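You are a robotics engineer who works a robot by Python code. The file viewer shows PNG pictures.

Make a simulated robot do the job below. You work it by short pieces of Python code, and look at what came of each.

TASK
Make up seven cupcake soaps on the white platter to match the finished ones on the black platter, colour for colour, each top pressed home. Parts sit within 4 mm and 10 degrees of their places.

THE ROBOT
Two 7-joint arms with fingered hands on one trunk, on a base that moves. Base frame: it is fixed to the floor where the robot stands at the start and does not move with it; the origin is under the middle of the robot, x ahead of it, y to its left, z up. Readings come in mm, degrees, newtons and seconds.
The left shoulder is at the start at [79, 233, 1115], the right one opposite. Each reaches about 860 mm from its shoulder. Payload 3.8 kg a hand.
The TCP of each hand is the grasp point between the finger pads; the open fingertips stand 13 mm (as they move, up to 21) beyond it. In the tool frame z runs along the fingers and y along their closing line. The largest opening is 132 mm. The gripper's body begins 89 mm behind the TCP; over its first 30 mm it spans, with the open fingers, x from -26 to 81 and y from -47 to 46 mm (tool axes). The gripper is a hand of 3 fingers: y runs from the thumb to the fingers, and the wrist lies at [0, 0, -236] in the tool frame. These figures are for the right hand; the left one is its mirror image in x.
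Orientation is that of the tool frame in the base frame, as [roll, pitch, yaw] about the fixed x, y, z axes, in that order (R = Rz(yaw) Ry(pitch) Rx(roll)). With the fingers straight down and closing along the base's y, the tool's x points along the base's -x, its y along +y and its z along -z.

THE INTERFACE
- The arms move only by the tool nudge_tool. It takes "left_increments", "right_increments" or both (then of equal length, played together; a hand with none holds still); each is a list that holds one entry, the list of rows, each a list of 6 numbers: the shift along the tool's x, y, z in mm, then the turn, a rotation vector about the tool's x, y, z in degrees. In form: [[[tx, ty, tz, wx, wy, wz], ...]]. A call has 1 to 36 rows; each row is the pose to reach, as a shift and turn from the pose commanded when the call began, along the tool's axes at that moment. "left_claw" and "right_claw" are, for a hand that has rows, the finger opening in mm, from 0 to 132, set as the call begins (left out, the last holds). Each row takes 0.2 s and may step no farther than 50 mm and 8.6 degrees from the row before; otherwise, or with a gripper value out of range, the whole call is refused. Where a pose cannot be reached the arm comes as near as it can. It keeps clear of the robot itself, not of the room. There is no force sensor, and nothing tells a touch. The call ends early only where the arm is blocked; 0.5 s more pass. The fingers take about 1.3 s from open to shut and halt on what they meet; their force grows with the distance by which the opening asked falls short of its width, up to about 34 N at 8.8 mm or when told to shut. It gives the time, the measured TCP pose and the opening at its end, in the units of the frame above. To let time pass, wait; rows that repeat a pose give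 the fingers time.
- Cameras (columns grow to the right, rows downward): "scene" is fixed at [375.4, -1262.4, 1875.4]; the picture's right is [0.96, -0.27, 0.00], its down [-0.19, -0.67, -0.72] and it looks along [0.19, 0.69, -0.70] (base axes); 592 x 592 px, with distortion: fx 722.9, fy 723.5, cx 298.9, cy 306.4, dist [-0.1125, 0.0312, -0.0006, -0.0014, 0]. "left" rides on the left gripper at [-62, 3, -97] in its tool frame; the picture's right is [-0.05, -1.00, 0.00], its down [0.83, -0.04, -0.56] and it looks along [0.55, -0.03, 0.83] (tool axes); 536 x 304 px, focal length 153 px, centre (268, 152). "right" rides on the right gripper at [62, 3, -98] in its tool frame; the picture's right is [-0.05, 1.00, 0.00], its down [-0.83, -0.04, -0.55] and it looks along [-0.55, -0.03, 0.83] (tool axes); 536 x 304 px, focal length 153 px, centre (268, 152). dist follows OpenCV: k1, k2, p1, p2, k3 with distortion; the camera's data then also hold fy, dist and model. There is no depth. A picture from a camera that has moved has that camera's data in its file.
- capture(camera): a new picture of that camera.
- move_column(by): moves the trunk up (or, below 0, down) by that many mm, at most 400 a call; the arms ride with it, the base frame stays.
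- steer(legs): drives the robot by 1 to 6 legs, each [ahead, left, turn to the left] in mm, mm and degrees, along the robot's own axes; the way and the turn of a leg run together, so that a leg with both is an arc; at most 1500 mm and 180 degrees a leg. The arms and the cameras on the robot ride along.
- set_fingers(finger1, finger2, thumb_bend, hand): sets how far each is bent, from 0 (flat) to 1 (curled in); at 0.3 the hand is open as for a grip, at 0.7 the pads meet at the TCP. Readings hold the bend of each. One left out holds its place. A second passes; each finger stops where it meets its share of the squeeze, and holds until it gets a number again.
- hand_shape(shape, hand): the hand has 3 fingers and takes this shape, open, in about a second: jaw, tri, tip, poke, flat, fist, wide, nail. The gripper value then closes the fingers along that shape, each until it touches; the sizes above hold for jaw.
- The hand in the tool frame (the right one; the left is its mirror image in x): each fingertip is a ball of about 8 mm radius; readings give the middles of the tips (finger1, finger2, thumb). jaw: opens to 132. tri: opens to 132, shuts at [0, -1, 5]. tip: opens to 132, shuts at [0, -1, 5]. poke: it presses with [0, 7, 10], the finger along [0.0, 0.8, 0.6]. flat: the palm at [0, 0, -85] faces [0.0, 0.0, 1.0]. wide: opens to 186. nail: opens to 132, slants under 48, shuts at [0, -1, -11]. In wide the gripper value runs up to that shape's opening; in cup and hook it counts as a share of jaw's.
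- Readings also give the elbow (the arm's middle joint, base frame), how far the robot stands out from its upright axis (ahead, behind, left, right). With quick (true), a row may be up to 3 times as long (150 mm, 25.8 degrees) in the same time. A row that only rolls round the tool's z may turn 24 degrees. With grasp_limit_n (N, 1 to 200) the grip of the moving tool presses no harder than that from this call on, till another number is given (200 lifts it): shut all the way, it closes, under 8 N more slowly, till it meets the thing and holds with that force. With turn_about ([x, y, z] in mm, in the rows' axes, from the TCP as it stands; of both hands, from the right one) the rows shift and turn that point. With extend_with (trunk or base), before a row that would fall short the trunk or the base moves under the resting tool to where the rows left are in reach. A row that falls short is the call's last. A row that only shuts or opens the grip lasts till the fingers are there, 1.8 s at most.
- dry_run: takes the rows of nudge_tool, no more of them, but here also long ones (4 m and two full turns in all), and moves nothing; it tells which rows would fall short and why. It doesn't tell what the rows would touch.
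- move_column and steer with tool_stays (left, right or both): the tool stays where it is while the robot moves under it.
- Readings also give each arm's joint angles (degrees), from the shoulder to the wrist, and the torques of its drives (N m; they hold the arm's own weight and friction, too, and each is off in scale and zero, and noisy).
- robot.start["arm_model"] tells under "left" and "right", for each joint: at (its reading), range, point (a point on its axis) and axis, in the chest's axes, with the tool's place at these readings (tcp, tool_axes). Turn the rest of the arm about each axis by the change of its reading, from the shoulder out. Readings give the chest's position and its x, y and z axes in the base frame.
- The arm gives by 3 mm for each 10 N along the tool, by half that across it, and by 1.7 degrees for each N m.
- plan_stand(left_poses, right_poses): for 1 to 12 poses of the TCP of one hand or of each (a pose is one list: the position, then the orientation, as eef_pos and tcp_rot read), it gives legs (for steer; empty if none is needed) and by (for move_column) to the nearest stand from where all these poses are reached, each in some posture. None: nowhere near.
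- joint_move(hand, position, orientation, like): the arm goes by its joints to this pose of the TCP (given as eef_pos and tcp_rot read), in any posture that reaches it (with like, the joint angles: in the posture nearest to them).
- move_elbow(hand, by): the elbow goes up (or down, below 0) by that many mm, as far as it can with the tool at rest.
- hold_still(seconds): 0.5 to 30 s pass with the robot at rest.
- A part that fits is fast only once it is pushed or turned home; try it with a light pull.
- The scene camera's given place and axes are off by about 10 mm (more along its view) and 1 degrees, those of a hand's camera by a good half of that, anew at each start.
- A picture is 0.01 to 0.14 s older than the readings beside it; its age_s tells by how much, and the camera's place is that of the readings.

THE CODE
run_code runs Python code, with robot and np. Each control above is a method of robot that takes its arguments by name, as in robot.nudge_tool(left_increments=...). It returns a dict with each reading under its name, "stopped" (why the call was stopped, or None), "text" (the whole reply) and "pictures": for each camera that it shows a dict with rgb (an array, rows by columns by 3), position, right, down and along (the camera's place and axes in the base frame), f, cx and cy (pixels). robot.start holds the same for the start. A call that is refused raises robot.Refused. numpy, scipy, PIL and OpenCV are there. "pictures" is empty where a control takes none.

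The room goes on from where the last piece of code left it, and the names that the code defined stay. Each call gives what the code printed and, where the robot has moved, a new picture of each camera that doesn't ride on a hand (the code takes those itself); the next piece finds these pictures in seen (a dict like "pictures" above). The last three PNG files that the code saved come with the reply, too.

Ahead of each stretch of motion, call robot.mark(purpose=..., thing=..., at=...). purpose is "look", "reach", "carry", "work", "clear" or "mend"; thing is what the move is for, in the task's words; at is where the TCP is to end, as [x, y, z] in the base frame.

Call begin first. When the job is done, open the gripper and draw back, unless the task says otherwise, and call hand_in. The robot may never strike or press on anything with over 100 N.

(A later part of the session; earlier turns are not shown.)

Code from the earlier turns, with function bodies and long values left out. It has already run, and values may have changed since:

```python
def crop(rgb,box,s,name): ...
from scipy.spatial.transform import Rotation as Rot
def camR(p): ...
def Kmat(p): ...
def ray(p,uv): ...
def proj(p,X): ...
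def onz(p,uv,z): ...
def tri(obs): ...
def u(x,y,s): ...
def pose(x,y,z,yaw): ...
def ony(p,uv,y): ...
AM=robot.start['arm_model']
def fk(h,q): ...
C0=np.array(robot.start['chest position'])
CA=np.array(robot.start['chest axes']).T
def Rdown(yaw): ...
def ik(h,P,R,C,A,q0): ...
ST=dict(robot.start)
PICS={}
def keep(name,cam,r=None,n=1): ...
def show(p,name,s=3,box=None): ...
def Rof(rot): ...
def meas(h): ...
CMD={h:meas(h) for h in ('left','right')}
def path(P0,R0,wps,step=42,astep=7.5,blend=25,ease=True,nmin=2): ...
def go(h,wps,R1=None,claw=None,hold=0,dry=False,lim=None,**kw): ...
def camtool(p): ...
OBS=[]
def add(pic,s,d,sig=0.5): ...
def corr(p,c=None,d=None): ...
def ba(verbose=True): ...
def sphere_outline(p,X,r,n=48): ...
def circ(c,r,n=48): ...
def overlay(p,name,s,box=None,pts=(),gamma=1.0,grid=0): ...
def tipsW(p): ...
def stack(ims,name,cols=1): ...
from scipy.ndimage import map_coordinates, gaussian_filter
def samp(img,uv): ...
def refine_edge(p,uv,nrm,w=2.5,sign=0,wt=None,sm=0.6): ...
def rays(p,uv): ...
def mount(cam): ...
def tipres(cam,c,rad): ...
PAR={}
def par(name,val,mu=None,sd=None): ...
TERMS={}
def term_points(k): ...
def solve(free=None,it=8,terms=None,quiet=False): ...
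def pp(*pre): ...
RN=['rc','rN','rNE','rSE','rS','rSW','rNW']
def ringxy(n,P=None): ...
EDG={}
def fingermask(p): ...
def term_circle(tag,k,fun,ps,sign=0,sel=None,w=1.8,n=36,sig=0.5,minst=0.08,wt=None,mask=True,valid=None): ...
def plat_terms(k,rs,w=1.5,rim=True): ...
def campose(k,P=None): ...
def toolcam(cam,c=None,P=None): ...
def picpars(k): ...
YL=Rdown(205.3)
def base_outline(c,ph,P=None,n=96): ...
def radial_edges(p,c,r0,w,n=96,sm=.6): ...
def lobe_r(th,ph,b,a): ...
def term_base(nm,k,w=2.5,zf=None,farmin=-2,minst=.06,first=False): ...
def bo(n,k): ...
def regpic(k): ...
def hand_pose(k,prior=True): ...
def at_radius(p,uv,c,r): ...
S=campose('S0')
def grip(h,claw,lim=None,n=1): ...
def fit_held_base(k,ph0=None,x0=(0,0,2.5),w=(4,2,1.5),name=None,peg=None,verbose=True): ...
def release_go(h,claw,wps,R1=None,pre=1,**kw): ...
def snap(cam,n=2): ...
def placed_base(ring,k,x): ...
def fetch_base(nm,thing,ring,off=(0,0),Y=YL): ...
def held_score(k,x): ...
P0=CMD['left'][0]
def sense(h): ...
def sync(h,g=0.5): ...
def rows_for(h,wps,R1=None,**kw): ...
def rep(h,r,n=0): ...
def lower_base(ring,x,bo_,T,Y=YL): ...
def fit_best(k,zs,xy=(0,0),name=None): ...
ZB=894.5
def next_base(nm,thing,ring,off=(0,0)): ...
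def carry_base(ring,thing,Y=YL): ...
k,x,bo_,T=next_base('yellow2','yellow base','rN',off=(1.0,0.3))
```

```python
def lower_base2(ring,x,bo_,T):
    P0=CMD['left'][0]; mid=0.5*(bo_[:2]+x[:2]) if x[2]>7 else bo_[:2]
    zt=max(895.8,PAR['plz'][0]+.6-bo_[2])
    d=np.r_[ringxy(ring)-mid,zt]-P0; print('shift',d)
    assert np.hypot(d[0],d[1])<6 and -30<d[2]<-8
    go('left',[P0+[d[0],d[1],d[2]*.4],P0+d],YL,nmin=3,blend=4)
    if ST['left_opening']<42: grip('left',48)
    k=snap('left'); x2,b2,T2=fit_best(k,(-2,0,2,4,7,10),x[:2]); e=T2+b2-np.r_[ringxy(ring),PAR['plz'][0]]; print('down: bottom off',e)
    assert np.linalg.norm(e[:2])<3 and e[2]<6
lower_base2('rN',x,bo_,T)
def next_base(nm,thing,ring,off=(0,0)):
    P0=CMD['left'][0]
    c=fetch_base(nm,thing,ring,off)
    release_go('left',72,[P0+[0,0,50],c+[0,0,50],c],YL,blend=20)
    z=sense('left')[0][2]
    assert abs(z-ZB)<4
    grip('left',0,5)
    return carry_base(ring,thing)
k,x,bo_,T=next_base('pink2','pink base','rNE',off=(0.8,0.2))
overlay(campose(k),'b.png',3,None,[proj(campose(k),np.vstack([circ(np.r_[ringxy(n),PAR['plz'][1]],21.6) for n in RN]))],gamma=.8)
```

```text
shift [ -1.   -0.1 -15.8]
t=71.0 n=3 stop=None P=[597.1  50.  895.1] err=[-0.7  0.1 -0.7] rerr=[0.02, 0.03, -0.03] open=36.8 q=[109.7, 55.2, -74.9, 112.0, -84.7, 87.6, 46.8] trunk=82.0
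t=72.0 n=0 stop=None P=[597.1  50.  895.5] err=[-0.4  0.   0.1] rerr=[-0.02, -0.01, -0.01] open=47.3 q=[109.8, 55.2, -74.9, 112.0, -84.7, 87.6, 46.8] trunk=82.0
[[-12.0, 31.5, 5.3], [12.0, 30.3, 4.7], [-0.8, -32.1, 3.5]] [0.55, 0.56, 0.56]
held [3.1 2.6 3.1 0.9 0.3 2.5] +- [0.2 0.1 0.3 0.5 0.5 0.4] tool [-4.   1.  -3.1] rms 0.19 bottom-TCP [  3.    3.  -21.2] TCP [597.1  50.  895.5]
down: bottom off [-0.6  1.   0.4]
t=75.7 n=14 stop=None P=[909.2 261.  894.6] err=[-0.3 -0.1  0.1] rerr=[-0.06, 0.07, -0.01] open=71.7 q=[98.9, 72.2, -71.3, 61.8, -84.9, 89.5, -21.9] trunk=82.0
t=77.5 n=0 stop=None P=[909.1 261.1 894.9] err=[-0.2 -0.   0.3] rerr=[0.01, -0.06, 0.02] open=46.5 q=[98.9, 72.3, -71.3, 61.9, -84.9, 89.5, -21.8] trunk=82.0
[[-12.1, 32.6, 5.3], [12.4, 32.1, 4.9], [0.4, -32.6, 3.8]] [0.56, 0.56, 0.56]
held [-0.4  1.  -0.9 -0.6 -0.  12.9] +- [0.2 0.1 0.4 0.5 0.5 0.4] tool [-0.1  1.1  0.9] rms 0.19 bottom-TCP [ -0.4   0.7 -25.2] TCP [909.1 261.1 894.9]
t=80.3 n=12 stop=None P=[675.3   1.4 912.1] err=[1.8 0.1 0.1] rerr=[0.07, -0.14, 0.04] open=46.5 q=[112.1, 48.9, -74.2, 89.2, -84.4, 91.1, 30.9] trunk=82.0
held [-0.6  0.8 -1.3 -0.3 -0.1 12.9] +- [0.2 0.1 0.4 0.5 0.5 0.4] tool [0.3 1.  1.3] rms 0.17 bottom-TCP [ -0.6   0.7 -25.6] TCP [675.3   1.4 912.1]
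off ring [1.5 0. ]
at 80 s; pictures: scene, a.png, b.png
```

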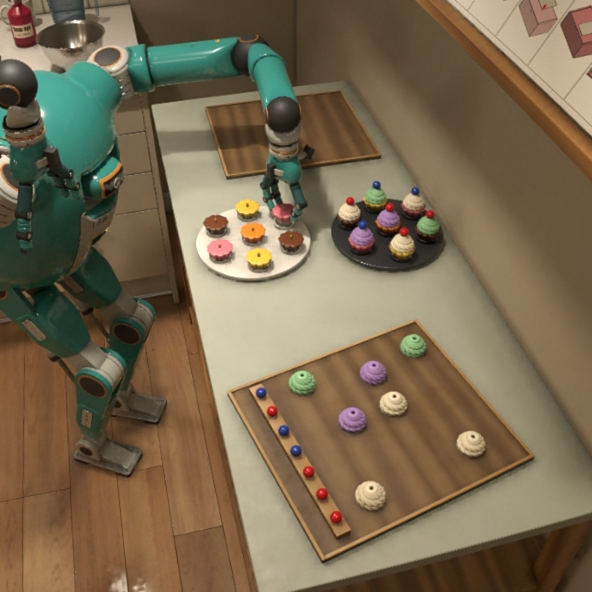

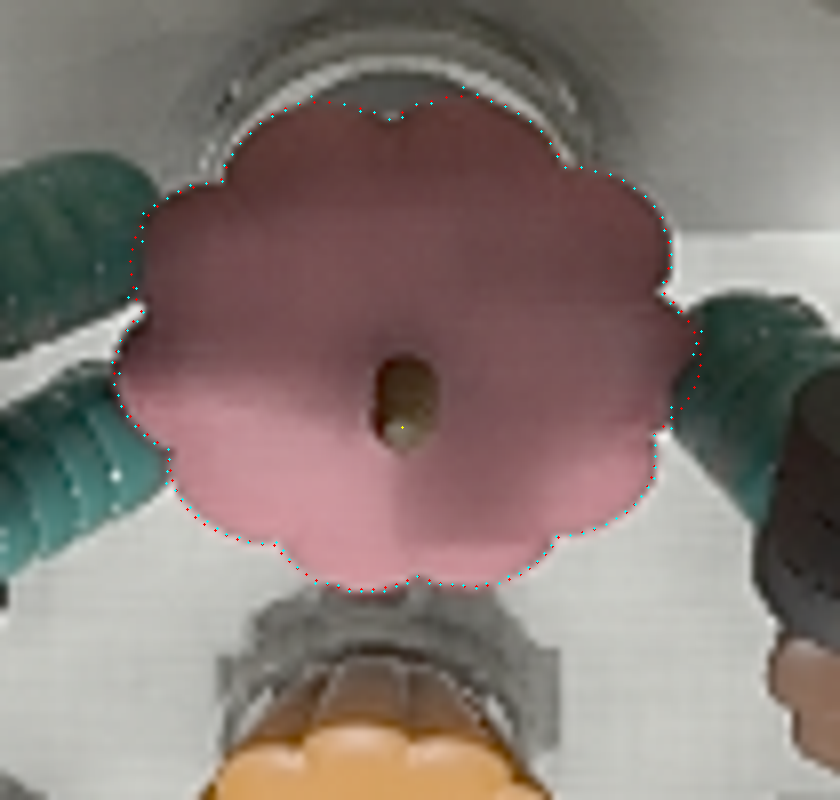

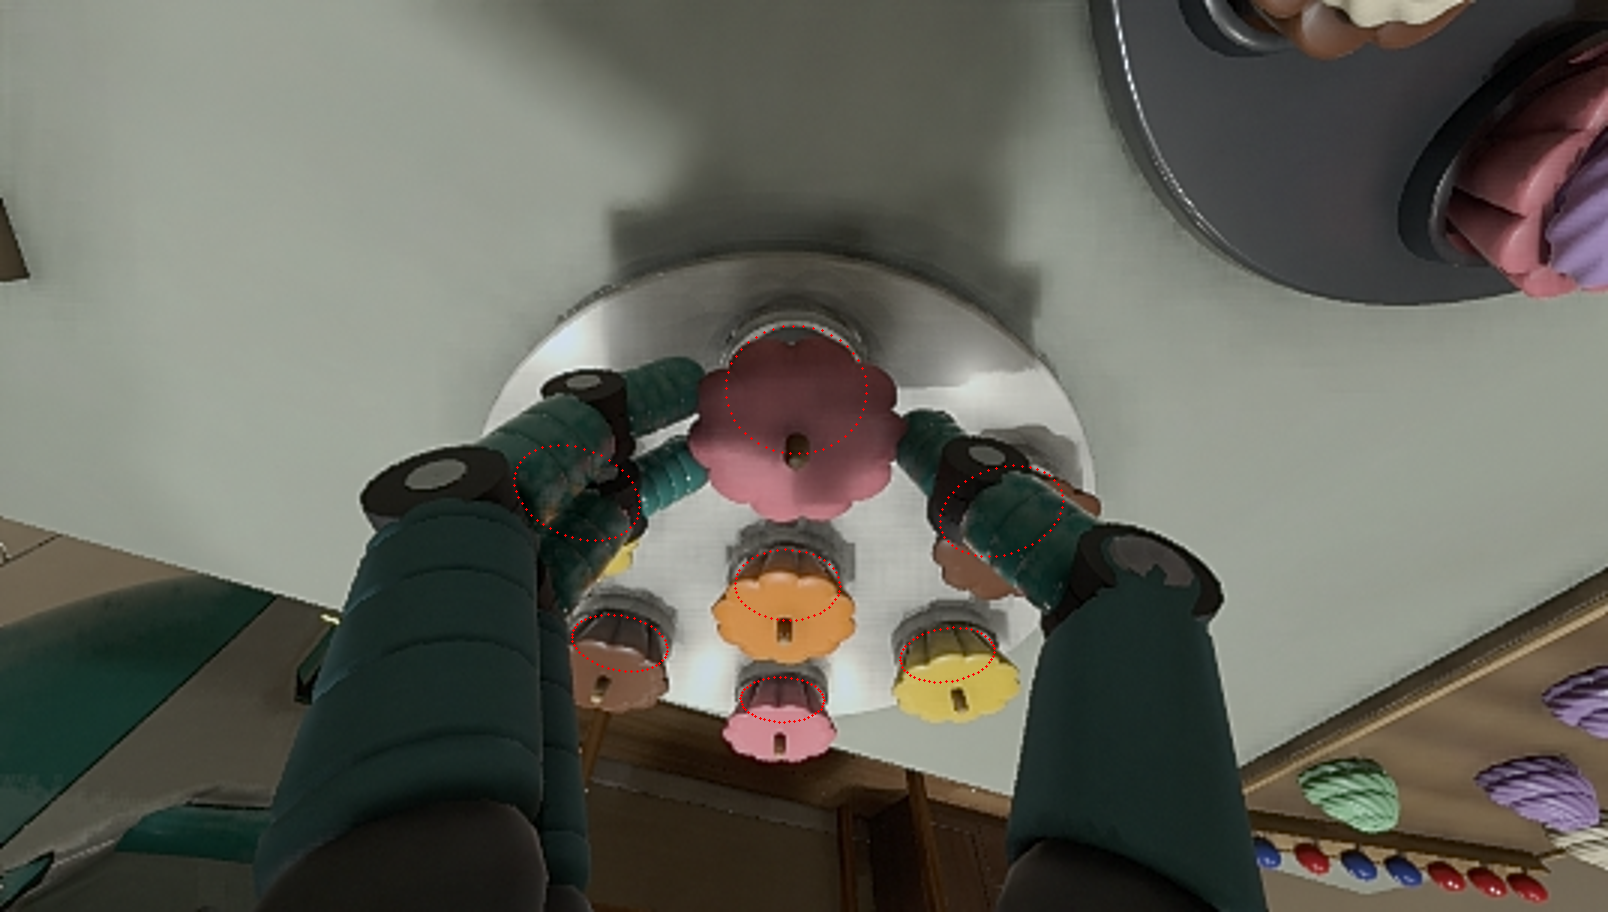

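```python
sync('left',0.4)
lower_base2('rNE',x,bo_,T)
robot.mark(purpose='clear',thing='pink base',at=[705,238,975])
P0=CMD['left'][0]
release_go('left',72,[P0+[0,0,45],P0+[5,40,75]],Rdown(212),turn=(.45,1),blend=25)
kL=snap('left',3); overlay(campose(kL),'a.png',3,gamma=.8)
kS=snap('scene',4); S=campose('S0')
SW={}
for n,a in {'green1':(328,260),'green2':(778,113),'purple1':(615,221),'purple2':(532,410),'cream1':(697,345),'cream2':(1011,506),'cream3':(605,712)}.items():
    SW[n]=np.array(u(*a,4))+[220,310]; print(n,onz(S,SW[n],903))
tg=[onz(S,SW[n],903)[:2] for n in SW]+[PAR['pt_b0'][:2],PAR['pt_b6'][:2]]+[ringxy(n) for n in ('rN','rNE','rSW','rS')]
qR=np.array([110,70,-70,90,-85,90,30.]); 
print(AM['right']['range'])
for bx,by,hd in [(160,-200,20),(140,-170,20),(150,-140,25),(130,-200,25),(170,-140,15),(150,-150,30)]:
    Rz=Rot.from_euler('z',hd,degrees=True).as_matrix(); Cn=Rz@C0+[bx,by,0]
    out=[ik('right',np.r_[t,890],Rdown(265.4),Cn,Rz@CA,qR) for t in tg]
    print((bx,by,hd),'elbow',[round(q[3]) for q,e in out],'j2',[round(q[1]) for q,e in out],'j7',[round(q[6]) for q,e in out],'err',round(max(e for q,e in out),1))
```

```text
shift [ -1.   0. -12.]
t=81.4 n=3 stop=None P=[673.3   1.2 899.7] err=[-0.5 -0.2 -0.4] rerr=[-0.02, 0.13, -0.06] open=43.2 q=[111.0, 48.7, -74.6, 89.8, -85.3, 90.0, 31.4] trunk=82.0
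held [-0.8  1.3  7.5 -3.3 -1.  14.6] +- [0.2 0.1 0.3 0.5 0.5 0.4] tool [ 0.1  1.5 -7.5] rms 0.18 bottom-TCP [ -0.3  -0.1 -16.8] TCP [673.3   1.2 899.7]
down: bottom off [-0.2 -1.   9. ]
Traceback (most recent call last):
  File "code36", line 3, in <module>
    lower_base2('rNE',x,bo_,T)
    ~~~~~~~~~~~^^^^^^^^^^^^^^^
  File "code35", line 10, in lower_base2
    assert np.linalg.norm(e[:2])<3 and e[2]<6
           ^^^^^^^^^^^^^^^^^^^^^^^^^^^^^^^^^^
AssertionError
at 81 s; pictures: scene
```

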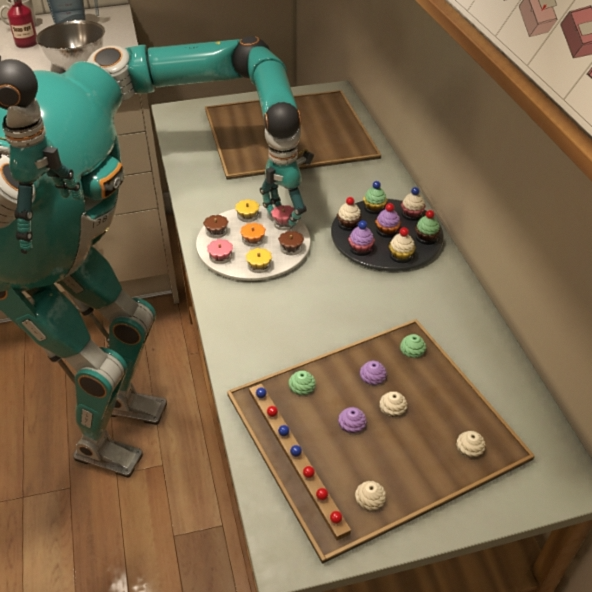

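```python
grip('left',51)
k=snap('left'); x2,b2,T2=fit_best(k,(-4,-2,0,2,4),x[:2]); e=T2+b2-np.r_[ringxy('rNE'),PAR['plz'][0]]; print('down: bottom off',e)
assert np.linalg.norm(e[:2])<2.5 and e[2]<4
robot.mark(purpose='clear',thing='pink base',at=[705,238,975])
P0=CMD['left'][0]
release_go('left',72,[P0+[0,0,45],P0+[5,40,75]],Rdown(212),turn=(.45,1),blend=25)
kL=snap('left',3); overlay(campose(kL),'a.png',3,gamma=.8)
kS=snap('scene',4); S=campose('S0')
SW={}
for n,a in {'green1':(328,260),'green2':(778,113),'purple1':(615,221),'purple2':(532,410),'cream1':(697,345),'cream2':(1011,506),'cream3':(605,712)}.items():
    SW[n]=np.array(u(*a,4))+[220,310]; print(n,onz(S,SW[n],903))
tg=[onz(S,SW[n],903)[:2] for n in SW]+[PAR['pt_b0'][:2],PAR['pt_b6'][:2]]+[ringxy(n) for n in ('rN','rNE','rSW','rS')]
qR=np.array([110,70,-70,90,-85,90,30.]); 
for bx,by,hd in [(160,-200,20),(140,-170,20),(150,-140,25),(130,-200,25),(170,-140,15),(150,-150,30)]:
    Rz=Rot.from_euler('z',hd,degrees=True).as_matrix(); Cn=Rz@C0+[bx,by,0]
    out=[ik('right',np.r_[t,890],Rdown(265.4),Cn,Rz@CA,qR) for t in tg]
    print((bx,by,hd),'elbow',[round(q[3]) for q,e in out],'j2',[round(q[1]) for q,e in out],'j7',[round(q[6]) for q,e in out],'err',round(max(e for q,e in out),1))
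```

```text
t=82.3 n=0 stop=None P=[673.3   1.2 900. ] err=[-0.2 -0.1  0.2] rerr=[0.01, -0.05, 0.0] open=50.0 q=[111.0, 48.7, -74.6, 89.8, -85.3, 90.0, 31.4] trunk=82.0
[[-11.2, 32.2, 5.4], [11.9, 31.6, 5.4], [-0.6, -32.1, 3.1]] [0.55, 0.55, 0.55]
held [-0.5  1.3  2.  -1.7  0.7 15.7] +- [0.2 0.1 0.3 0.5 0.5 0.4] tool [-0.1  1.4 -2. ] rms 0.18 bottom-TCP [ -0.8   0.6 -22.3] TCP [673.3   1.2 900. ]
down: bottom off [-0.6 -0.2  3.8]
t=84.1 n=4 stop=None P=[676.7  39.3 974.2] err=[-1.8 -2.  -0.7] rerr=[-0.1, -0.24, 0.36] open=71.0 q=[115.1, 56.0, -71.2, 94.2, -79.4, 95.9, 37.6] trunk=82.0
green1 [ 588.2 -458.5  903. ]
green2 [ 811.4 -428.3  903. ]
purple1 [ 717.  -470.4  903. ]
purple2 [ 648.9 -560.2  903. ]
cream1 [ 727.7 -546.1  903. ]
cream2 [ 822.6 -659.9  903. ]
cream3 [ 630.9 -706.   903. ]
(160, -200, 20) elbow [137, 85, 109, 117, 101, 57, 100, 141, 106, 75, 73, 117, 115] j2 [121, 88, 106, 125, 111, 97, 134, 144, 144, 23, 32, 42, 54] j7 [63, 44, 49, 38, 35, 5, 9, 44, 3, 101, 91, 124, 110] err 35.1
(140, -170, 20) elbow [132, 78, 102, 110, 93, 39, 90, 141, 96, 79, 76, 120, 116] j2 [123, 87, 106, 124, 110, 89, 130, 144, 141, 29, 37, 48, 60] j7 [55, 37, 42, 31, 28, -5, 3, 41, -1, 100, 88, 121, 105] err 13.7
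(150, -140, 25) elbow [133, 84, 105, 110, 94, 38, 86, 141, 90, 95, 91, 131, 127] j2 [137, 100, 119, 135, 121, 98, 138, 144, 144, 42, 50, 59, 72] j7 [46, 34, 36, 23, 22, -11, -5, 45, -16, 107, 95, 126, 108] err 29.2
(130, -200, 25) elbow [134, 80, 105, 113, 96, 47, 95, 141, 101, 76, 74, 118, 115] j2 [126, 92, 110, 128, 115, 98, 136, 144, 144, 31, 39, 50, 62] j7 [58, 40, 45, 34, 31, 0, 6, 45, -4, 100, 89, 122, 107] err 24.2
(170, -140, 15) elbow [133, 81, 104, 111, 94, 40, 89, 141, 94, 86, 83, 124, 121] j2 [122, 86, 105, 122, 108, 87, 127, 144, 137, 27, 36, 46, 58] j7 [52, 37, 41, 28, 27, -6, 0, 36, -5, 103, 91, 123, 107] err 15.8
(150, -150, 30) elbow [135, 88, 108, 112, 97, 45, 87, 141, 92, 98, 95, 134, 130] j2 [144, 108, 126, 142, 128, 107, 144, 144, 144, 47, 56, 64, 78] j7 [44, 35, 36, 22, 21, -12, -7, 48, -34, 110, 98, 129, 111] err 54.5
at 84 s; pictures: scene, a.png
```

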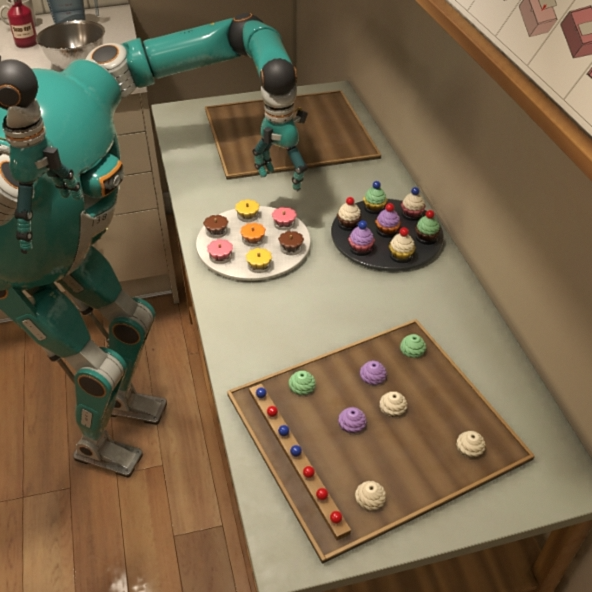

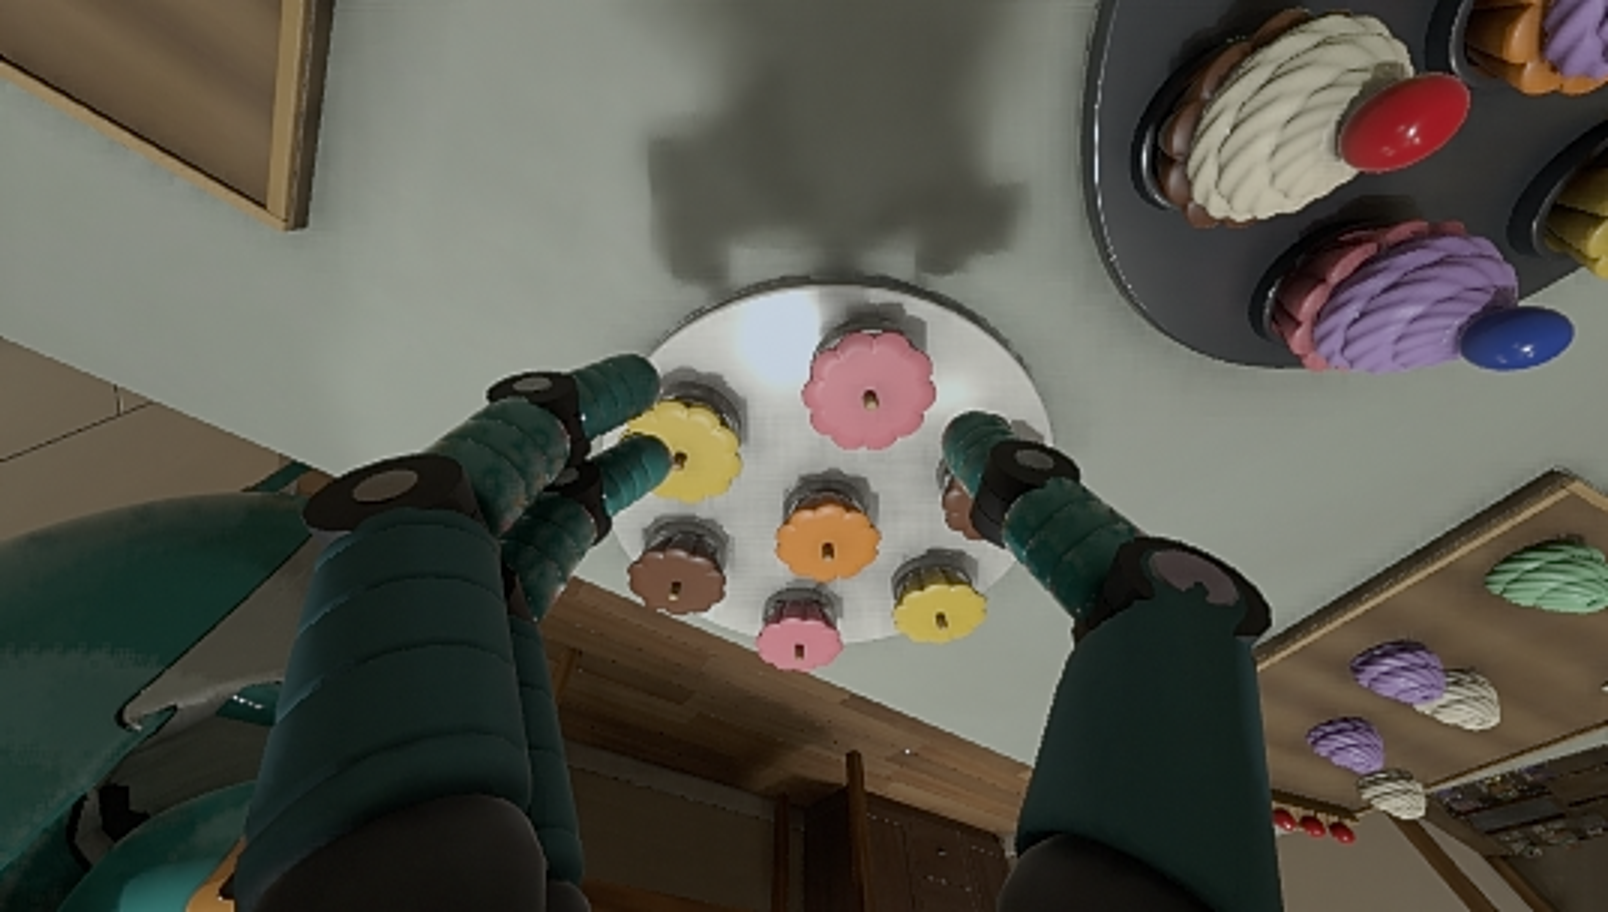

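```python
print([k for k in PICS])
def fit_placed(k,ring,z=898.):
    T=hand_pose(k,False)[0]; x,b,T=fit_held_base(k,x0=np.r_[ringxy(ring),z]-T,w=(2.5,1.5,1.2),verbose=False)
    return T+x[:3],x[3:],held_score(k,x)
Lk=[k for k in PICS if k[0]=='L']
for k in Lk[7:]: print(k,PICS[k]['tcp'],PICS[k]['open'],end=' | ')
print()
for ring in RN:
    c,t,s_=fit_placed(kL,ring); print(ring,c-np.r_[ringxy(ring),0],t,round(s_,2))
p=campose(kL)
overlay(p,'a.png',8,(195,90,355,230),[proj(p,np.vstack([circ(np.r_[ringxy(n),898],28) for n in RN])),proj(p,[np.r_[ringxy(n),907.5] for n in RN])],gamma=.8)
p=campose(kS)
overlay(p,'b.png',10,(190,190,320,285),[proj(p,np.vstack([circ(np.r_[ringxy(n),898],28) for n in RN])),proj(p,[np.r_[ringxy(n),907.5] for n in RN])])
for bx,by,hd in [(165,-215,15),(85,-155,15)]:
    Rz=Rot.from_euler('z',hd,degrees=True).as_matrix(); Cn=Rz@C0+[bx,by,0]
    out=[ik('right',np.r_[t,890],Rdown(265.4),Cn,Rz@CA,qR) for t in tg]
    print((bx,by,hd),'elbow',[round(q[3]) for q,e in out],'j2',[round(q[1]) for q,e in out],'j7',[round(q[6]) for q,e in out],'err',[round(e) for q,e in out])
go('left',[[714,291,975]],Rdown(249),dry=True)
```

```text
['L0', 'R0', 'S0', 'L1', 'R1', 'L2', 'L3', 'L4', 'L5', 'S5', 'L6', 'L7', 'L8', 'L9', 'L10', 'L11', 'L12', 'L13', 'L14', 'L15', 'L16', 'S17', 'L18', 'L19', 'L20', 'L21', 'L22', 'L23', 'L24', 'L25', 'L26', 'L27', 'L28', 'L29', 'S30']
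L7 [669.  -82.2 936.1] 69.1 | L8 [795.9 365.8 889.7] 42.7 | L9 [521.4  13.6 913.3] 41.8 | L10 [521.   14.9 896.6] 41.4 | L11 [628.2 415.1 894.6] 44.7 | L12 [514.2 -76.2 910.8] 44.9 | L13 [512.6 -74.1 897.8] 44.8 | L14 [640.6 525.4 891. ] 43.6 | L15 [592.4 -38.1 910.7] 42.7 | L16 [593.7 -37.  895.9] 35.6 | L18 [592.  -38.5 897.4] 47.9 | L19 [777.  487.7 893.8] 46.0 | L20 [ 589.7 -124.1  911.3] 44.1 | L21 [ 587.4 -124.   899.1] 44.1 | L22 [888.2 437.1 894. ] 46.5 | L23 [597.2  49.7 911.6] 38.1 | L24 [597.   50.1 895.6] 47.3 | L25 [908.9 260.8 894.9] 46.5 | L26 [675.1   1.3 912.6] 46.5 | L27 [673.9   2.  900. ] 43.2 | L28 [674.    2.  900.4] 50.0 | L29 [676.8  39.4 974.3] 71.0 | 
rc [ -1.   -0.6 897.3] [ 0.6  0.5 32.4] 0.64
rN [ -0.6   0.6 898.4] [ 1.6 -0.6  2.3] 0.63
rNE [  0.2   1.4 899.8] [-0.5 -1.1 17.1] 0.73
rSE [ -3.5  -5.6 891. ] [-14.7  -2.   21.4] 0.49
rS [  2.9   3.6 901.3] [ 1.5 -0.7 12.5] 0.53
rSW [  2.2   2.2 900.8] [ 0.3 -0.1 10.6] 0.59
rNW [ -1.3   0.7 897.5] [ 0.1 -0.8 27.2] 0.83
(165, -215, 15) elbow [136, 81, 107, 117, 100, 58, 103, 141, 109, 63, 62, 109, 108] j2 [110, 78, 96, 116, 102, 90, 126, 144, 138, 13, 21, 33, 45] j7 [68, 46, 53, 43, 39, 9, 14, 51, 9, 95, 86, 121, 108] err [0, 0, 0, 0, 0, 0, 0, 26, 0, 0, 0, 0, 0]
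(85, -155, 15) elbow [116, 47, 82, 93, 72, 11, 73, 132, 82, 63, 55, 109, 102] j2 [108, 67, 90, 107, 92, 69, 112, 121, 123, 23, 27, 47, 55] j7 [49, 23, 34, 26, 21, -16, -1, 52, -4, 85, 72, 106, 91] err [0, 0, 0, 0, 0, 37, 0, 0, 0, 0, 0, 0, 0]
8 every row is in reach
left fingertips at the last pose, as now bent (base frame): [[678.0, 318.0, 971.0], [670.0, 296.0, 971.0], [756.0, 275.0, 972.0]]
at 84 s; pictures: scene, a.png, b.png
```

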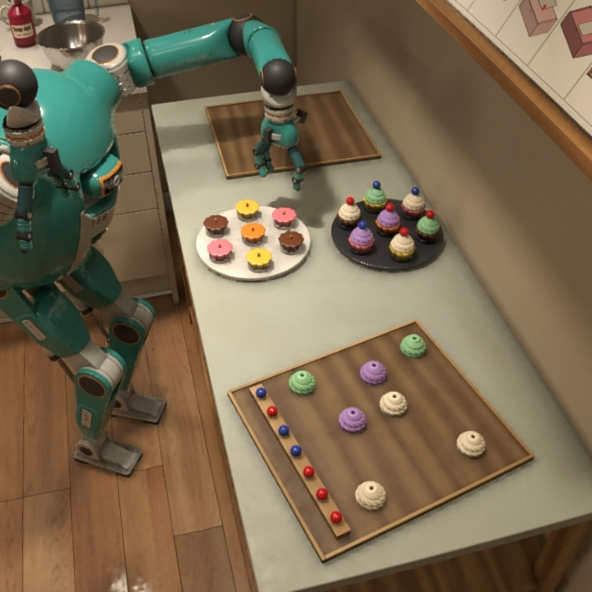

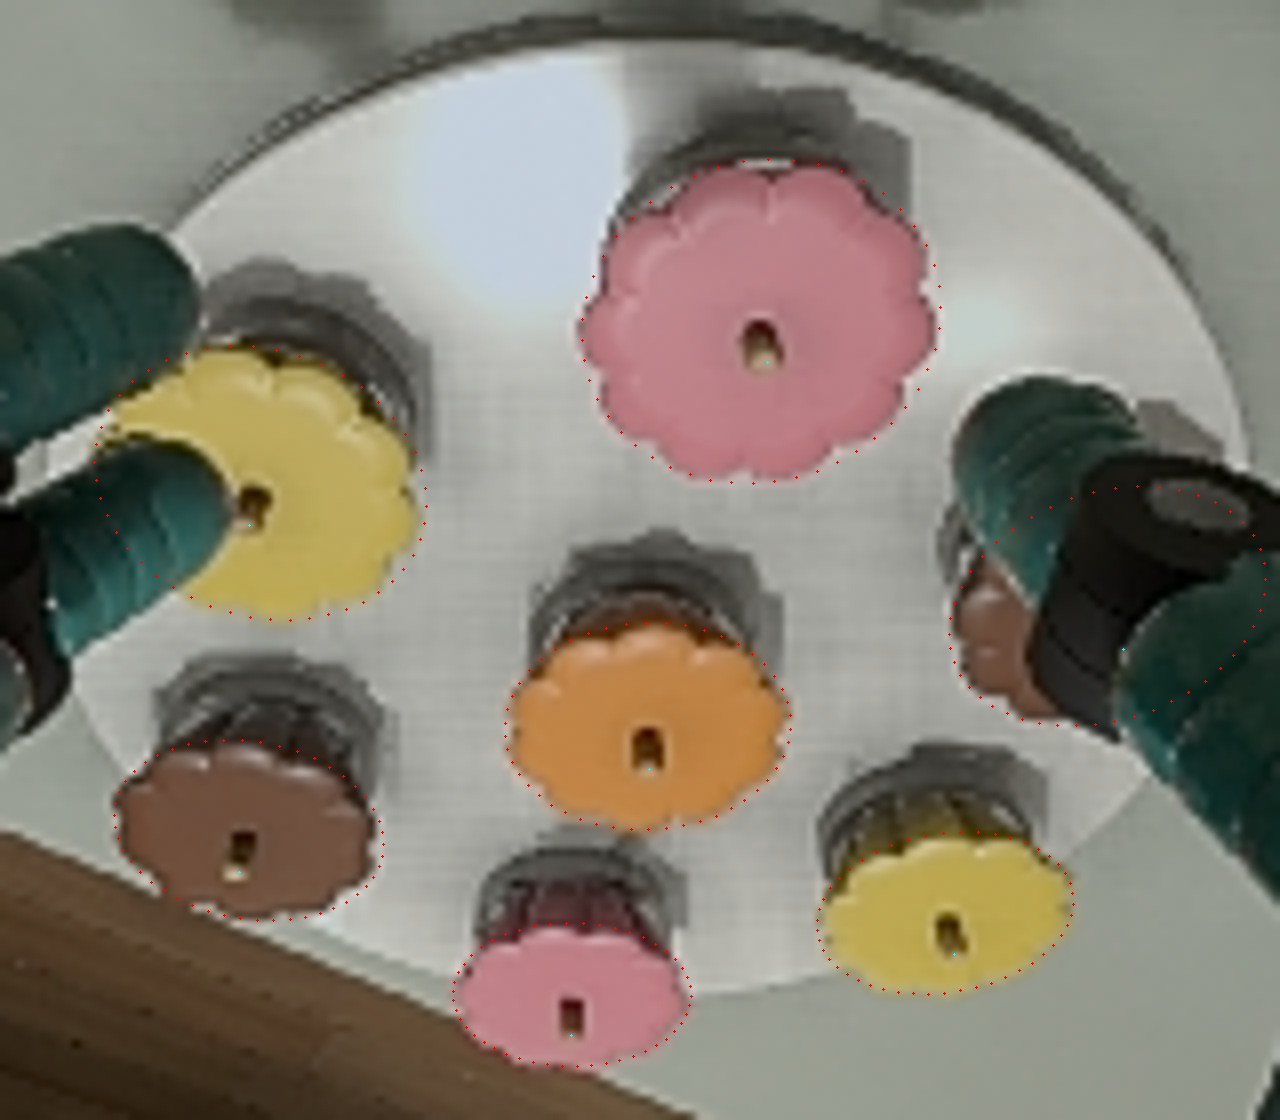

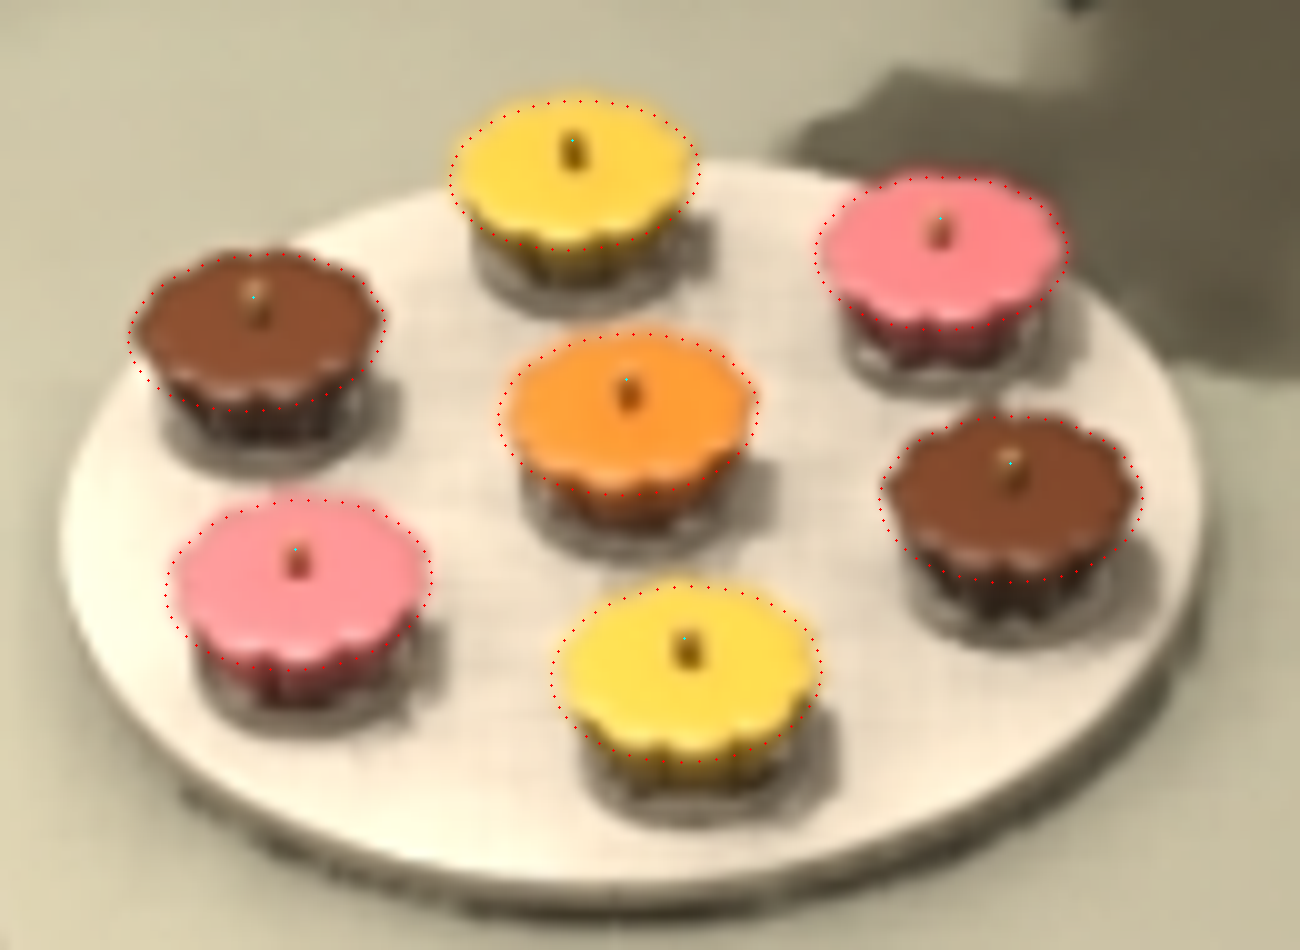

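```python
robot.mark(purpose='clear',thing='white platter',at=[714,291,975])
go('left',[[714,291,975]],Rdown(249),claw=132)
k1=snap('left',3)
robot.mark(purpose='reach',thing='swirl tops',at=[510,-487,1158])
r=robot.steer(legs=[[51,-425,45.6]]); ST.update(r); print(r['text'])
for h in ('left','right'): CMD[h]=sense(h)
k2=snap('left',3); k3=snap('right',3); print(k1,k2,k3)
overlay(campose(k2),'a.png',3); overlay(campose(k3),'b.png',3)
```

```text
t=86.2 n=8 stop=None P=[713.1 291.4 975.5] err=[-0.9  0.4  0.5] rerr=[0.13, 0.01, -0.09] open=131.6 q=[102.5, 100.0, -66.6, 116.4, -73.1, 92.2, 51.6] trunk=82.0
time_s: 90.8
left_eef_pos: [477.0, 231.5, 975.6]
left_tcp_rot: [179.9, 0.1, -65.6]
left_opening: 131.6
left_shape: jaw
left_bend: [0.3, 0.3, 0.3]
left_fingertips: [[-12.2, 74.3, 5.1], [12.3, 74.5, 4.9], [0.0, -74.6, 4.2]]
left_joint angles: [102.5, 100.0, -66.6, 116.4, -73.1, 92.2, 51.6]
left_joint torques: [8.12, 4.0, 7.01, -1.75, 0.02, 0.1, -0.09]
left_elbow: [202.8, 341.3, 1193.7]
right_eef_pos: [505.5, -490.2, 1155.6]
right_tcp_rot: [180.0, 0.0, -164.8]
right_opening: 132.2
right_shape: jaw
right_bend: [0.3, 0.3, 0.3]
right_fingertips: [[12.0, 73.7, 5.4], [-11.5, 74.1, 4.1], [0.5, -74.9, 4.1]]
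right_joint angles: [66.0, 146.5, -15.1, 118.5, -33.0, 97.8, 112.8]
right_joint torques: [1.44, 6.06, 3.52, -4.58, -0.03, -0.04, 0.0]
right_elbow: [265.2, -657.1, 1327.4]
trunk travel left (down, up): [-403.0, 79.0]
robot x, y, heading: [162.3, -216.9, 15.0]
stands out: [509.0, 280.0, 604.0, 528.0]
chest position: [192.8, -209.7, 1103.2]
chest axes: [[0.8858, 0.2378, -0.3985], [-0.2592, 0.9658, 0.0002], [0.3849, 0.1031, 0.9172]]
L31 L32 R33
at 91 s; pictures: scene, a.png, b.png
```

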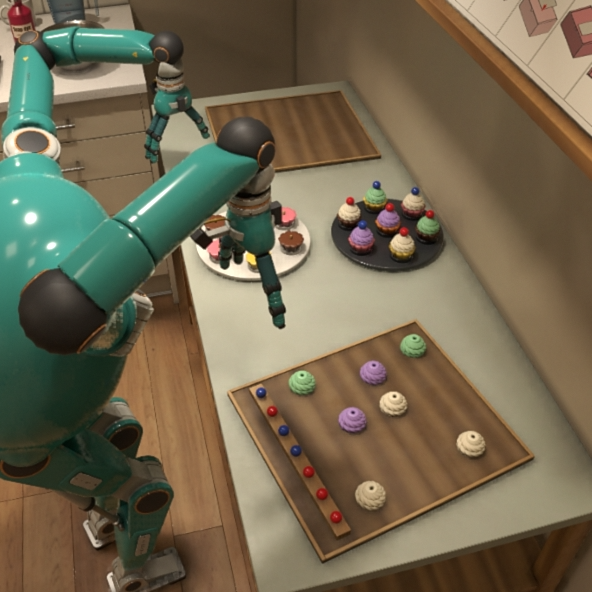

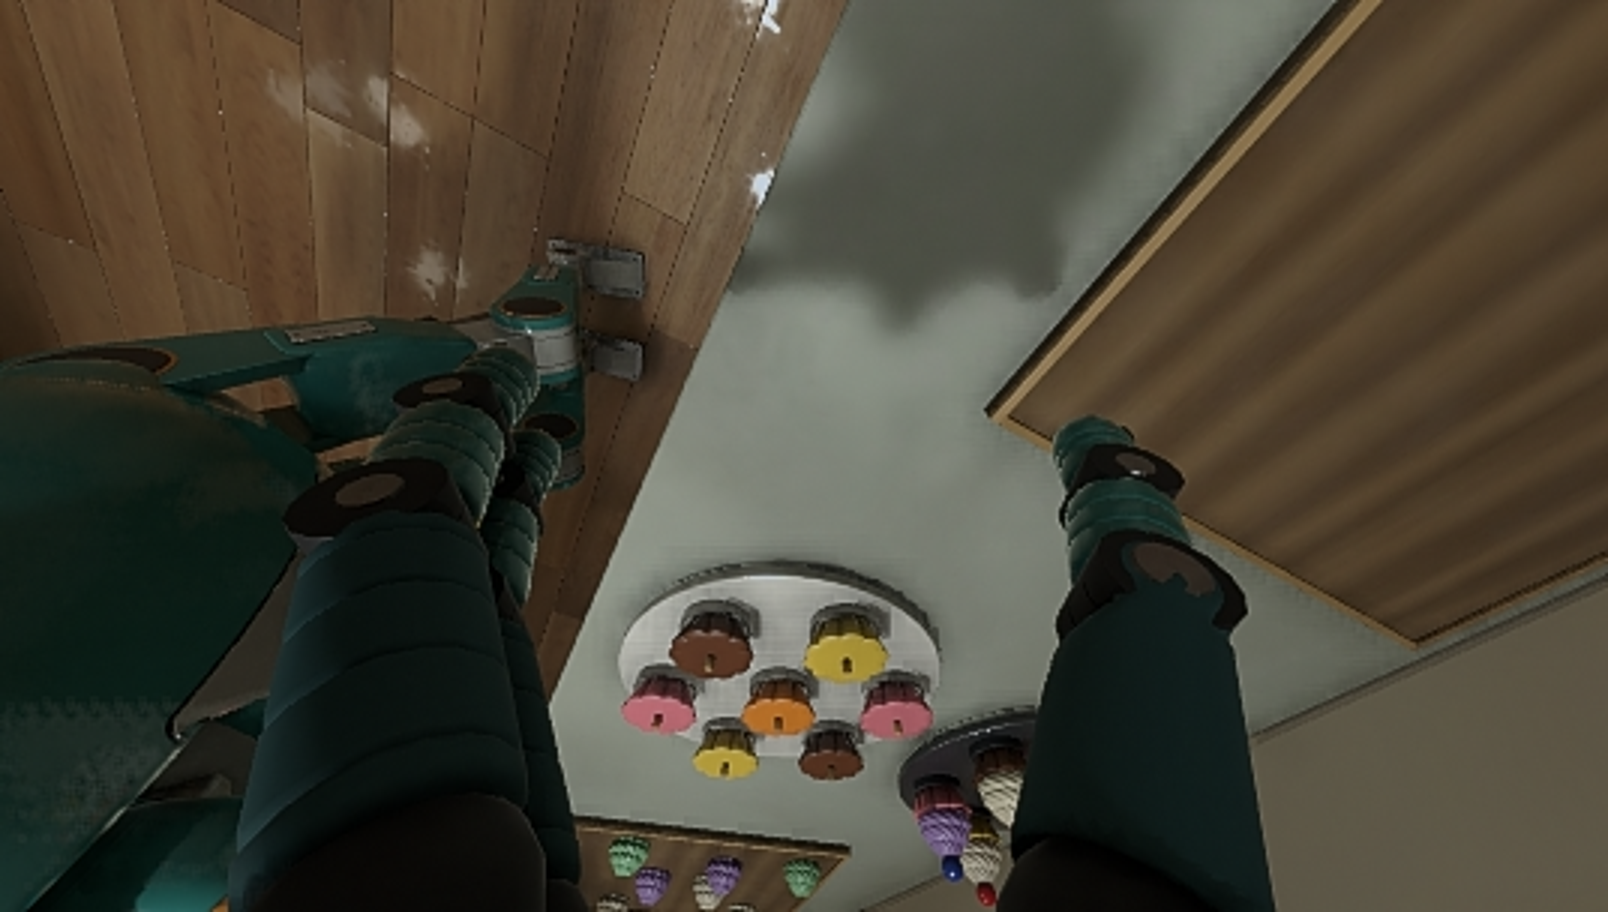

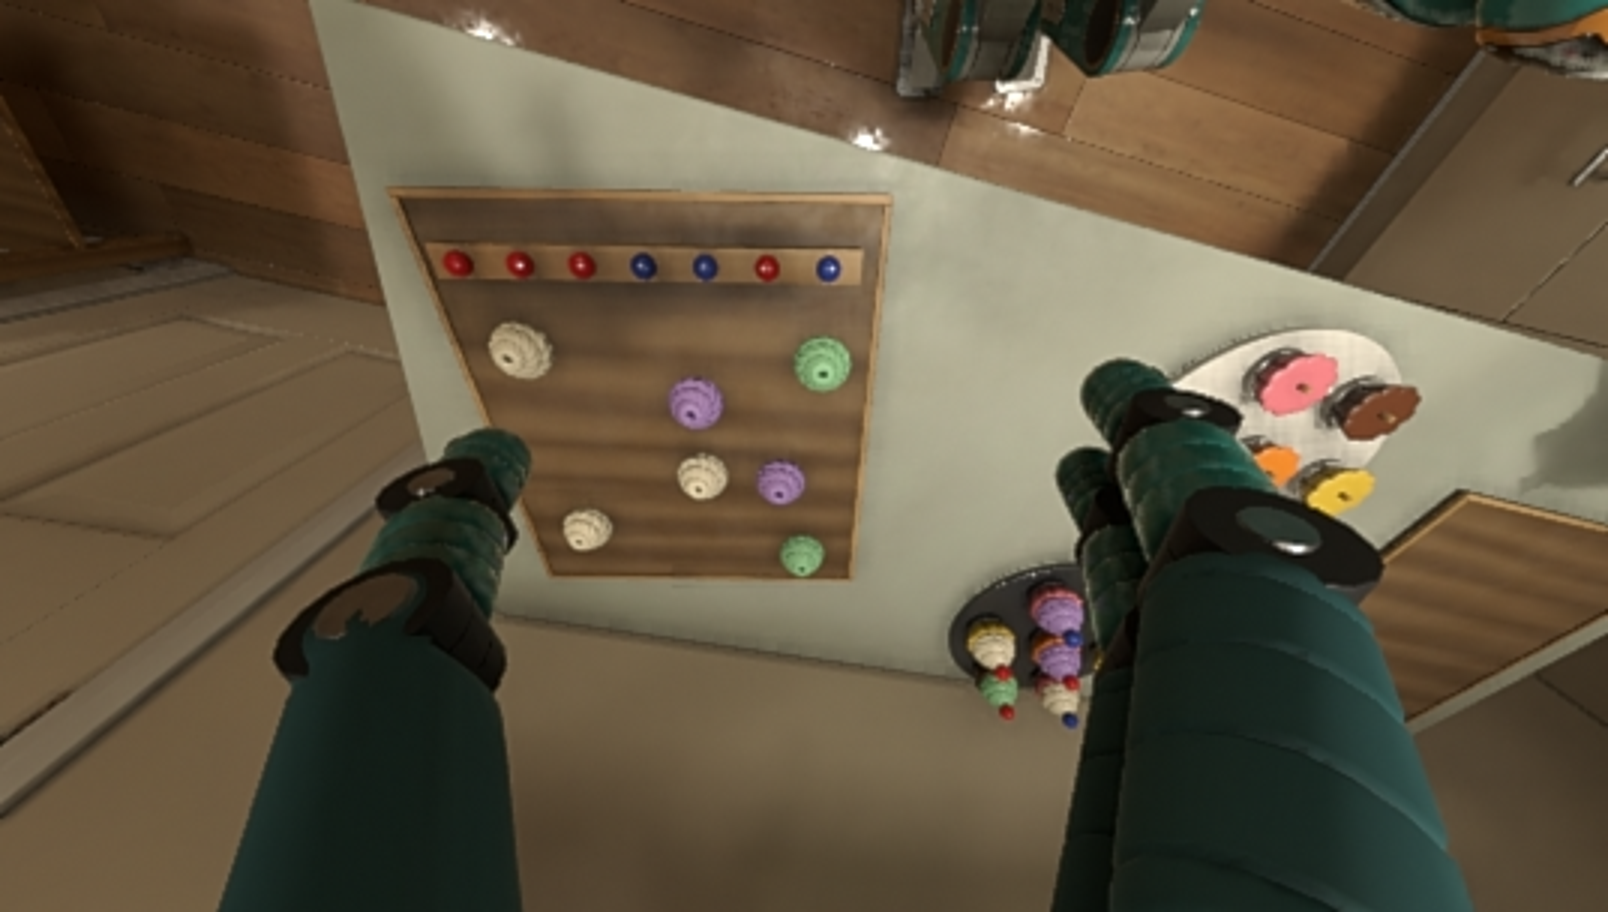

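```python
def term_sphere(n,k,w=2.,rad='brad',sig=.5,minst=.1,N=24):
    p=campose(k); X=PAR['pt_'+n]; O=sphere_outline(p,X,PAR[rad][0],N); uv=proj(p,O); c=proj(p,X)[0]
    if not(3<c[0]<p['rgb'].shape[1]-3 and 3<c[1]<p['rgb'].shape[0]-3): return
    tg=np.roll(uv,-1,0)-np.roll(uv,1,0); nr=np.stack([tg[:,1],-tg[:,0]],1); nr/=np.linalg.norm(nr,axis=1)[:,None]; nr*=np.sign(np.sum(nr*(uv-c),1))[:,None]
    # edge in chroma, so that shadows and highlights do not count
    a=gaussian_filter(p['rgb'],(.5,.5,0))+12; ch=a/a.sum(2,keepdims=True); col=samp(ch,proj(p,sphere_outline(p,X,PAR[rad][0]*.55,12))).mean(0)
    t=np.arange(-w,w+.01,.1); e=[]
    for q,m in zip(uv,nr):
        out=samp(ch,(q+m*(w+1))[None])[0]; d=col-out
        if np.linalg.norm(d)<minst*.6: continue
        g=(samp(ch,q+np.outer(t-.5,m))-samp(ch,q+np.outer(t+.5,m)))@d; i=np.argmax(g)
        if 0<i<len(t)-1:
            ww=np.maximum(g-.6*g[i],0); e.append(q+m*(ww@t)/ww.sum())
    e=np.array(e); EDG[(k,n)]=e
    if len(e)<6: return
    s=np.mean(np.linalg.norm(uv-c,axis=1))/PAR[rad][0]; bn='bias_'+p['cam']
    if bn not in PAR: par(bn,0,sd=.5)
    def f(P):
        q=campose(k,P); return ((np.linalg.norm(np.cross(rays(q,e),P['pt_'+n]-q['position']),axis=1)-P[rad][0])*s-P[bn][0])/sig
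    TERMS[f'sph{n}_{k}']=(picpars(k)+['pt_'+n,rad,bn],f)
def dark_centroid(p,uv,r=2.5,it=3):
    g=p['rgb'].sum(2); uv=np.array(uv,float); yy,xx=np.mgrid[:g.shape[0],:g.shape[1]]
    for _ in range(it):
        m=(xx-uv[0])**2+(yy-uv[1])**2<=r*r; v=g[m]; th=v.min()+.6*(np.percentile(v,85)-v.min()); w=np.maximum(th-v,0); uv=np.array([w@xx[m],w@yy[m]])/w.sum()
    return uv
par('brad',9,sd=.5)
add('R33',3,{'b0':(829,268),'b1':(767,268),'b2':(705,267),'b3':(644,266),'b4':(582,265),'b5':(520,265),'b6':(458,263),'kSW':(1073,638),'kc':(1071,682),'kNE':(1070,720),'kS':(1003,673),'kSE':(1007,713)})
hol={'green1':(823,374),'purple2':(691,414),'cream3':(508,357),'cream1':(700,486),'purple1':(779,493),'cream2':(580,538),'green2':(802,567)}
add('R33',1,{'h_'+n:dark_centroid(PICS['R33'],u(*a,3),2.2) for n,a in hol.items()},.3)
add('S0',1,{'h_'+n:dark_centroid(PICS['S0'],SW[n],2.8) for n in SW},.2)
for n in SW: par('pt_h_'+n,onz(campose('S0'),SW[n],903))
par('zhole',903); ns=['pt_h_'+n for n in SW]
TERMS['pl_h']=(ns+['zhole'],lambda P,ns=ns: np.array([P[n][2]-P['zhole'][0] for n in ns])/0.1)
add('L3',1,{'kNW':u(1566,727,3)},1); add('L29',3,{'kNW':(1403,121),'kSW':(1516,338)},1); add('L32',3,{'kSW':(951,867),'kS':(987,893)},1)
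OBS[:]=[o for o in OBS if o[1][0] not in 'TU']; TERMS.pop('pl_zrim')
for k in ('S0','L0','L1','L2','L3','R0','R1','R33','L29','L32'):
    if any(o[0]==k for o in OBS): term_points(k)
    else: TERMS.pop('pts_'+k,None)
solve(); pp('cal','z')
for it in range(2):
    for k in ('S0','R33'):
        for i in range(7): term_sphere('b%d'%i,k,1.5)
    for n in ('kNW','kSW','kS','kSE','kNE','kc'): term_sphere(n,'S0',1.5)
    for n in ('kNW','kSW'): term_sphere(n,'L29',2.5)
    term_sphere('kNW','L3',2.5)
    for i in range(7): term_sphere('b%d'%i,'L20',2)
    solve(it=4)
pp('cal','z','brad','bias','pt_h','pt_b','pl')
print({k:round(float(np.sqrt(np.mean(f(PAR)**2))),2) for k,(ps,f) in TERMS.items() if k.startswith('sph') or k.startswith('pts')})
p=campose('R33'); overlay(p,'a.png',9,(130,60,300,200),[np.vstack([EDG[('R33','b%d'%i)] for i in range(7)]),proj(p,[PAR['pt_h_'+n] for n in SW])])
p=campose('L20'); overlay(p,'b.png',12,(400,200,536,290),[proj(p,np.vstack([sphere_outline(p,PAR['pt_b%d'%i],PAR['brad'][0],24) for i in range(7)])),proj(p,[PAR['pt_h_'+n] for n in SW])],gamma=.7)
```

```text
cal_scene [-10.39, -3.54, 11.05, 0.11, 0.4, 0.35] +- [2.41, 2.45, 2.49, 0.09, 0.09, 0.08]
cal_left [2.57, 0.78, 0.27, 0.19, 0.36, 0.16] +- [0.31, 0.4, 0.71, 0.07, 0.06, 0.05]
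cal_right [1.34, -1.27, 7.47, -0.61, 0.09, 0.3] +- [0.49, 0.53, 0.69, 0.12, 0.09, 0.08]
zring [877.84] +- [1.0]
zberry [892.31] +- [0.94]
zk [938.64] +- [0.89]
zrim [867.8] +- [0.9]
zpeg [902.91] +- [0.86]
zbtop [897.8] +- 0
zhole [898.79] +- [1.06]
code40:14: RuntimeWarning: invalid value encountered in divide
  ww=np.maximum(g-.6*g[i],0); e.append(q+m*(ww@t)/ww.sum())
cal_scene [nan, nan, nan, nan, nan, nan] +- [nan, nan, nan, nan, nan, nan]
cal_left [nan, nan, nan, nan, nan, nan] +- [nan, nan, nan, nan, nan, nan]
cal_right [nan, nan, nan, nan, nan, nan] +- [nan, nan, nan, nan, nan, nan]
pt_b0 [nan, nan, nan] +- [nan, nan, nan]
pt_b1 [nan, nan, nan] +- [nan, nan, nan]
pt_b2 [nan, nan, nan] +- [nan, nan, nan]
pt_b3 [nan, nan, nan] +- [nan, nan, nan]
pt_b4 [nan, nan, nan] +- [nan, nan, nan]
pt_b5 [nan, nan, nan] +- [nan, nan, nan]
pt_b6 [nan, nan, nan] +- [nan, nan, nan]
zring [877.84] +- [1.0]
zberry [nan] +- [nan]
zk [nan] +- [nan]
zrim [867.8] +- [0.9]
plat [nan, nan, nan, nan] +- [nan, nan, nan, nan]
plz [nan, nan] +- [nan, nan]
plr [nan, nan, nan] +- [nan, nan, nan]
zpeg [nan] +- [nan]
zbtop [897.8] +- 0
brad [nan] +- [nan]
pt_h_green1 [nan, nan, nan] +- [nan, nan, nan]
pt_h_green2 [nan, nan, nan] +- [nan, nan, nan]
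pt_h_purple1 [nan, nan, nan] +- [nan, nan, nan]
pt_h_purple2 [nan, nan, nan] +- [nan, nan, nan]
pt_h_cream1 [nan, nan, nan] +- [nan, nan, nan]
pt_h_cream2 [nan, nan, nan] +- [nan, nan, nan]
pt_h_cream3 [nan, nan, nan] +- [nan, nan, nan]
zhole [nan] +- [nan]
bias_scene [nan] +- [nan]
bias_right [nan] +- [nan]
bias_left [nan] +- [nan]
{'pts_S0': nan, 'pts_L1': nan, 'pts_L2': nan, 'pts_R0': nan, 'pts_R1': nan, 'pts_L3': nan, 'pts_R33': nan, 'pts_L29': nan, 'pts_L32': nan, 'sphb0_S0': nan, 'sphb1_S0': nan, 'sphb2_S0': nan, 'sphb3_S0': nan, 'sphb4_S0': nan, 'sphb5_S0': nan, 'sphb6_S0': nan, 'sphb0_R33': nan, 'sphb1_R33': nan, 'sphb2_R33': nan, 'sphb3_R33': nan, 'sphb4_R33': nan, 'sphb5_R33': nan, 'sphb6_R33': nan, 'sphkNW_S0': nan, 'sphkSW_S0': nan, 'sphkS_S0': nan, 'sphkSE_S0': nan, 'sphkNE_S0': nan, 'sphkc_S0': nan, 'sphkNW_L29': nan, 'sphkSW_L29': nan, 'sphkNW_L3': nan, 'sphb0_L20': nan, 'sphb1_L20': nan, 'sphb2_L20': nan, 'sphb3_L20': nan, 'sphb4_L20': nan, 'sphb5_L20': nan}
at 91 s; pictures: a.png, b.png
```

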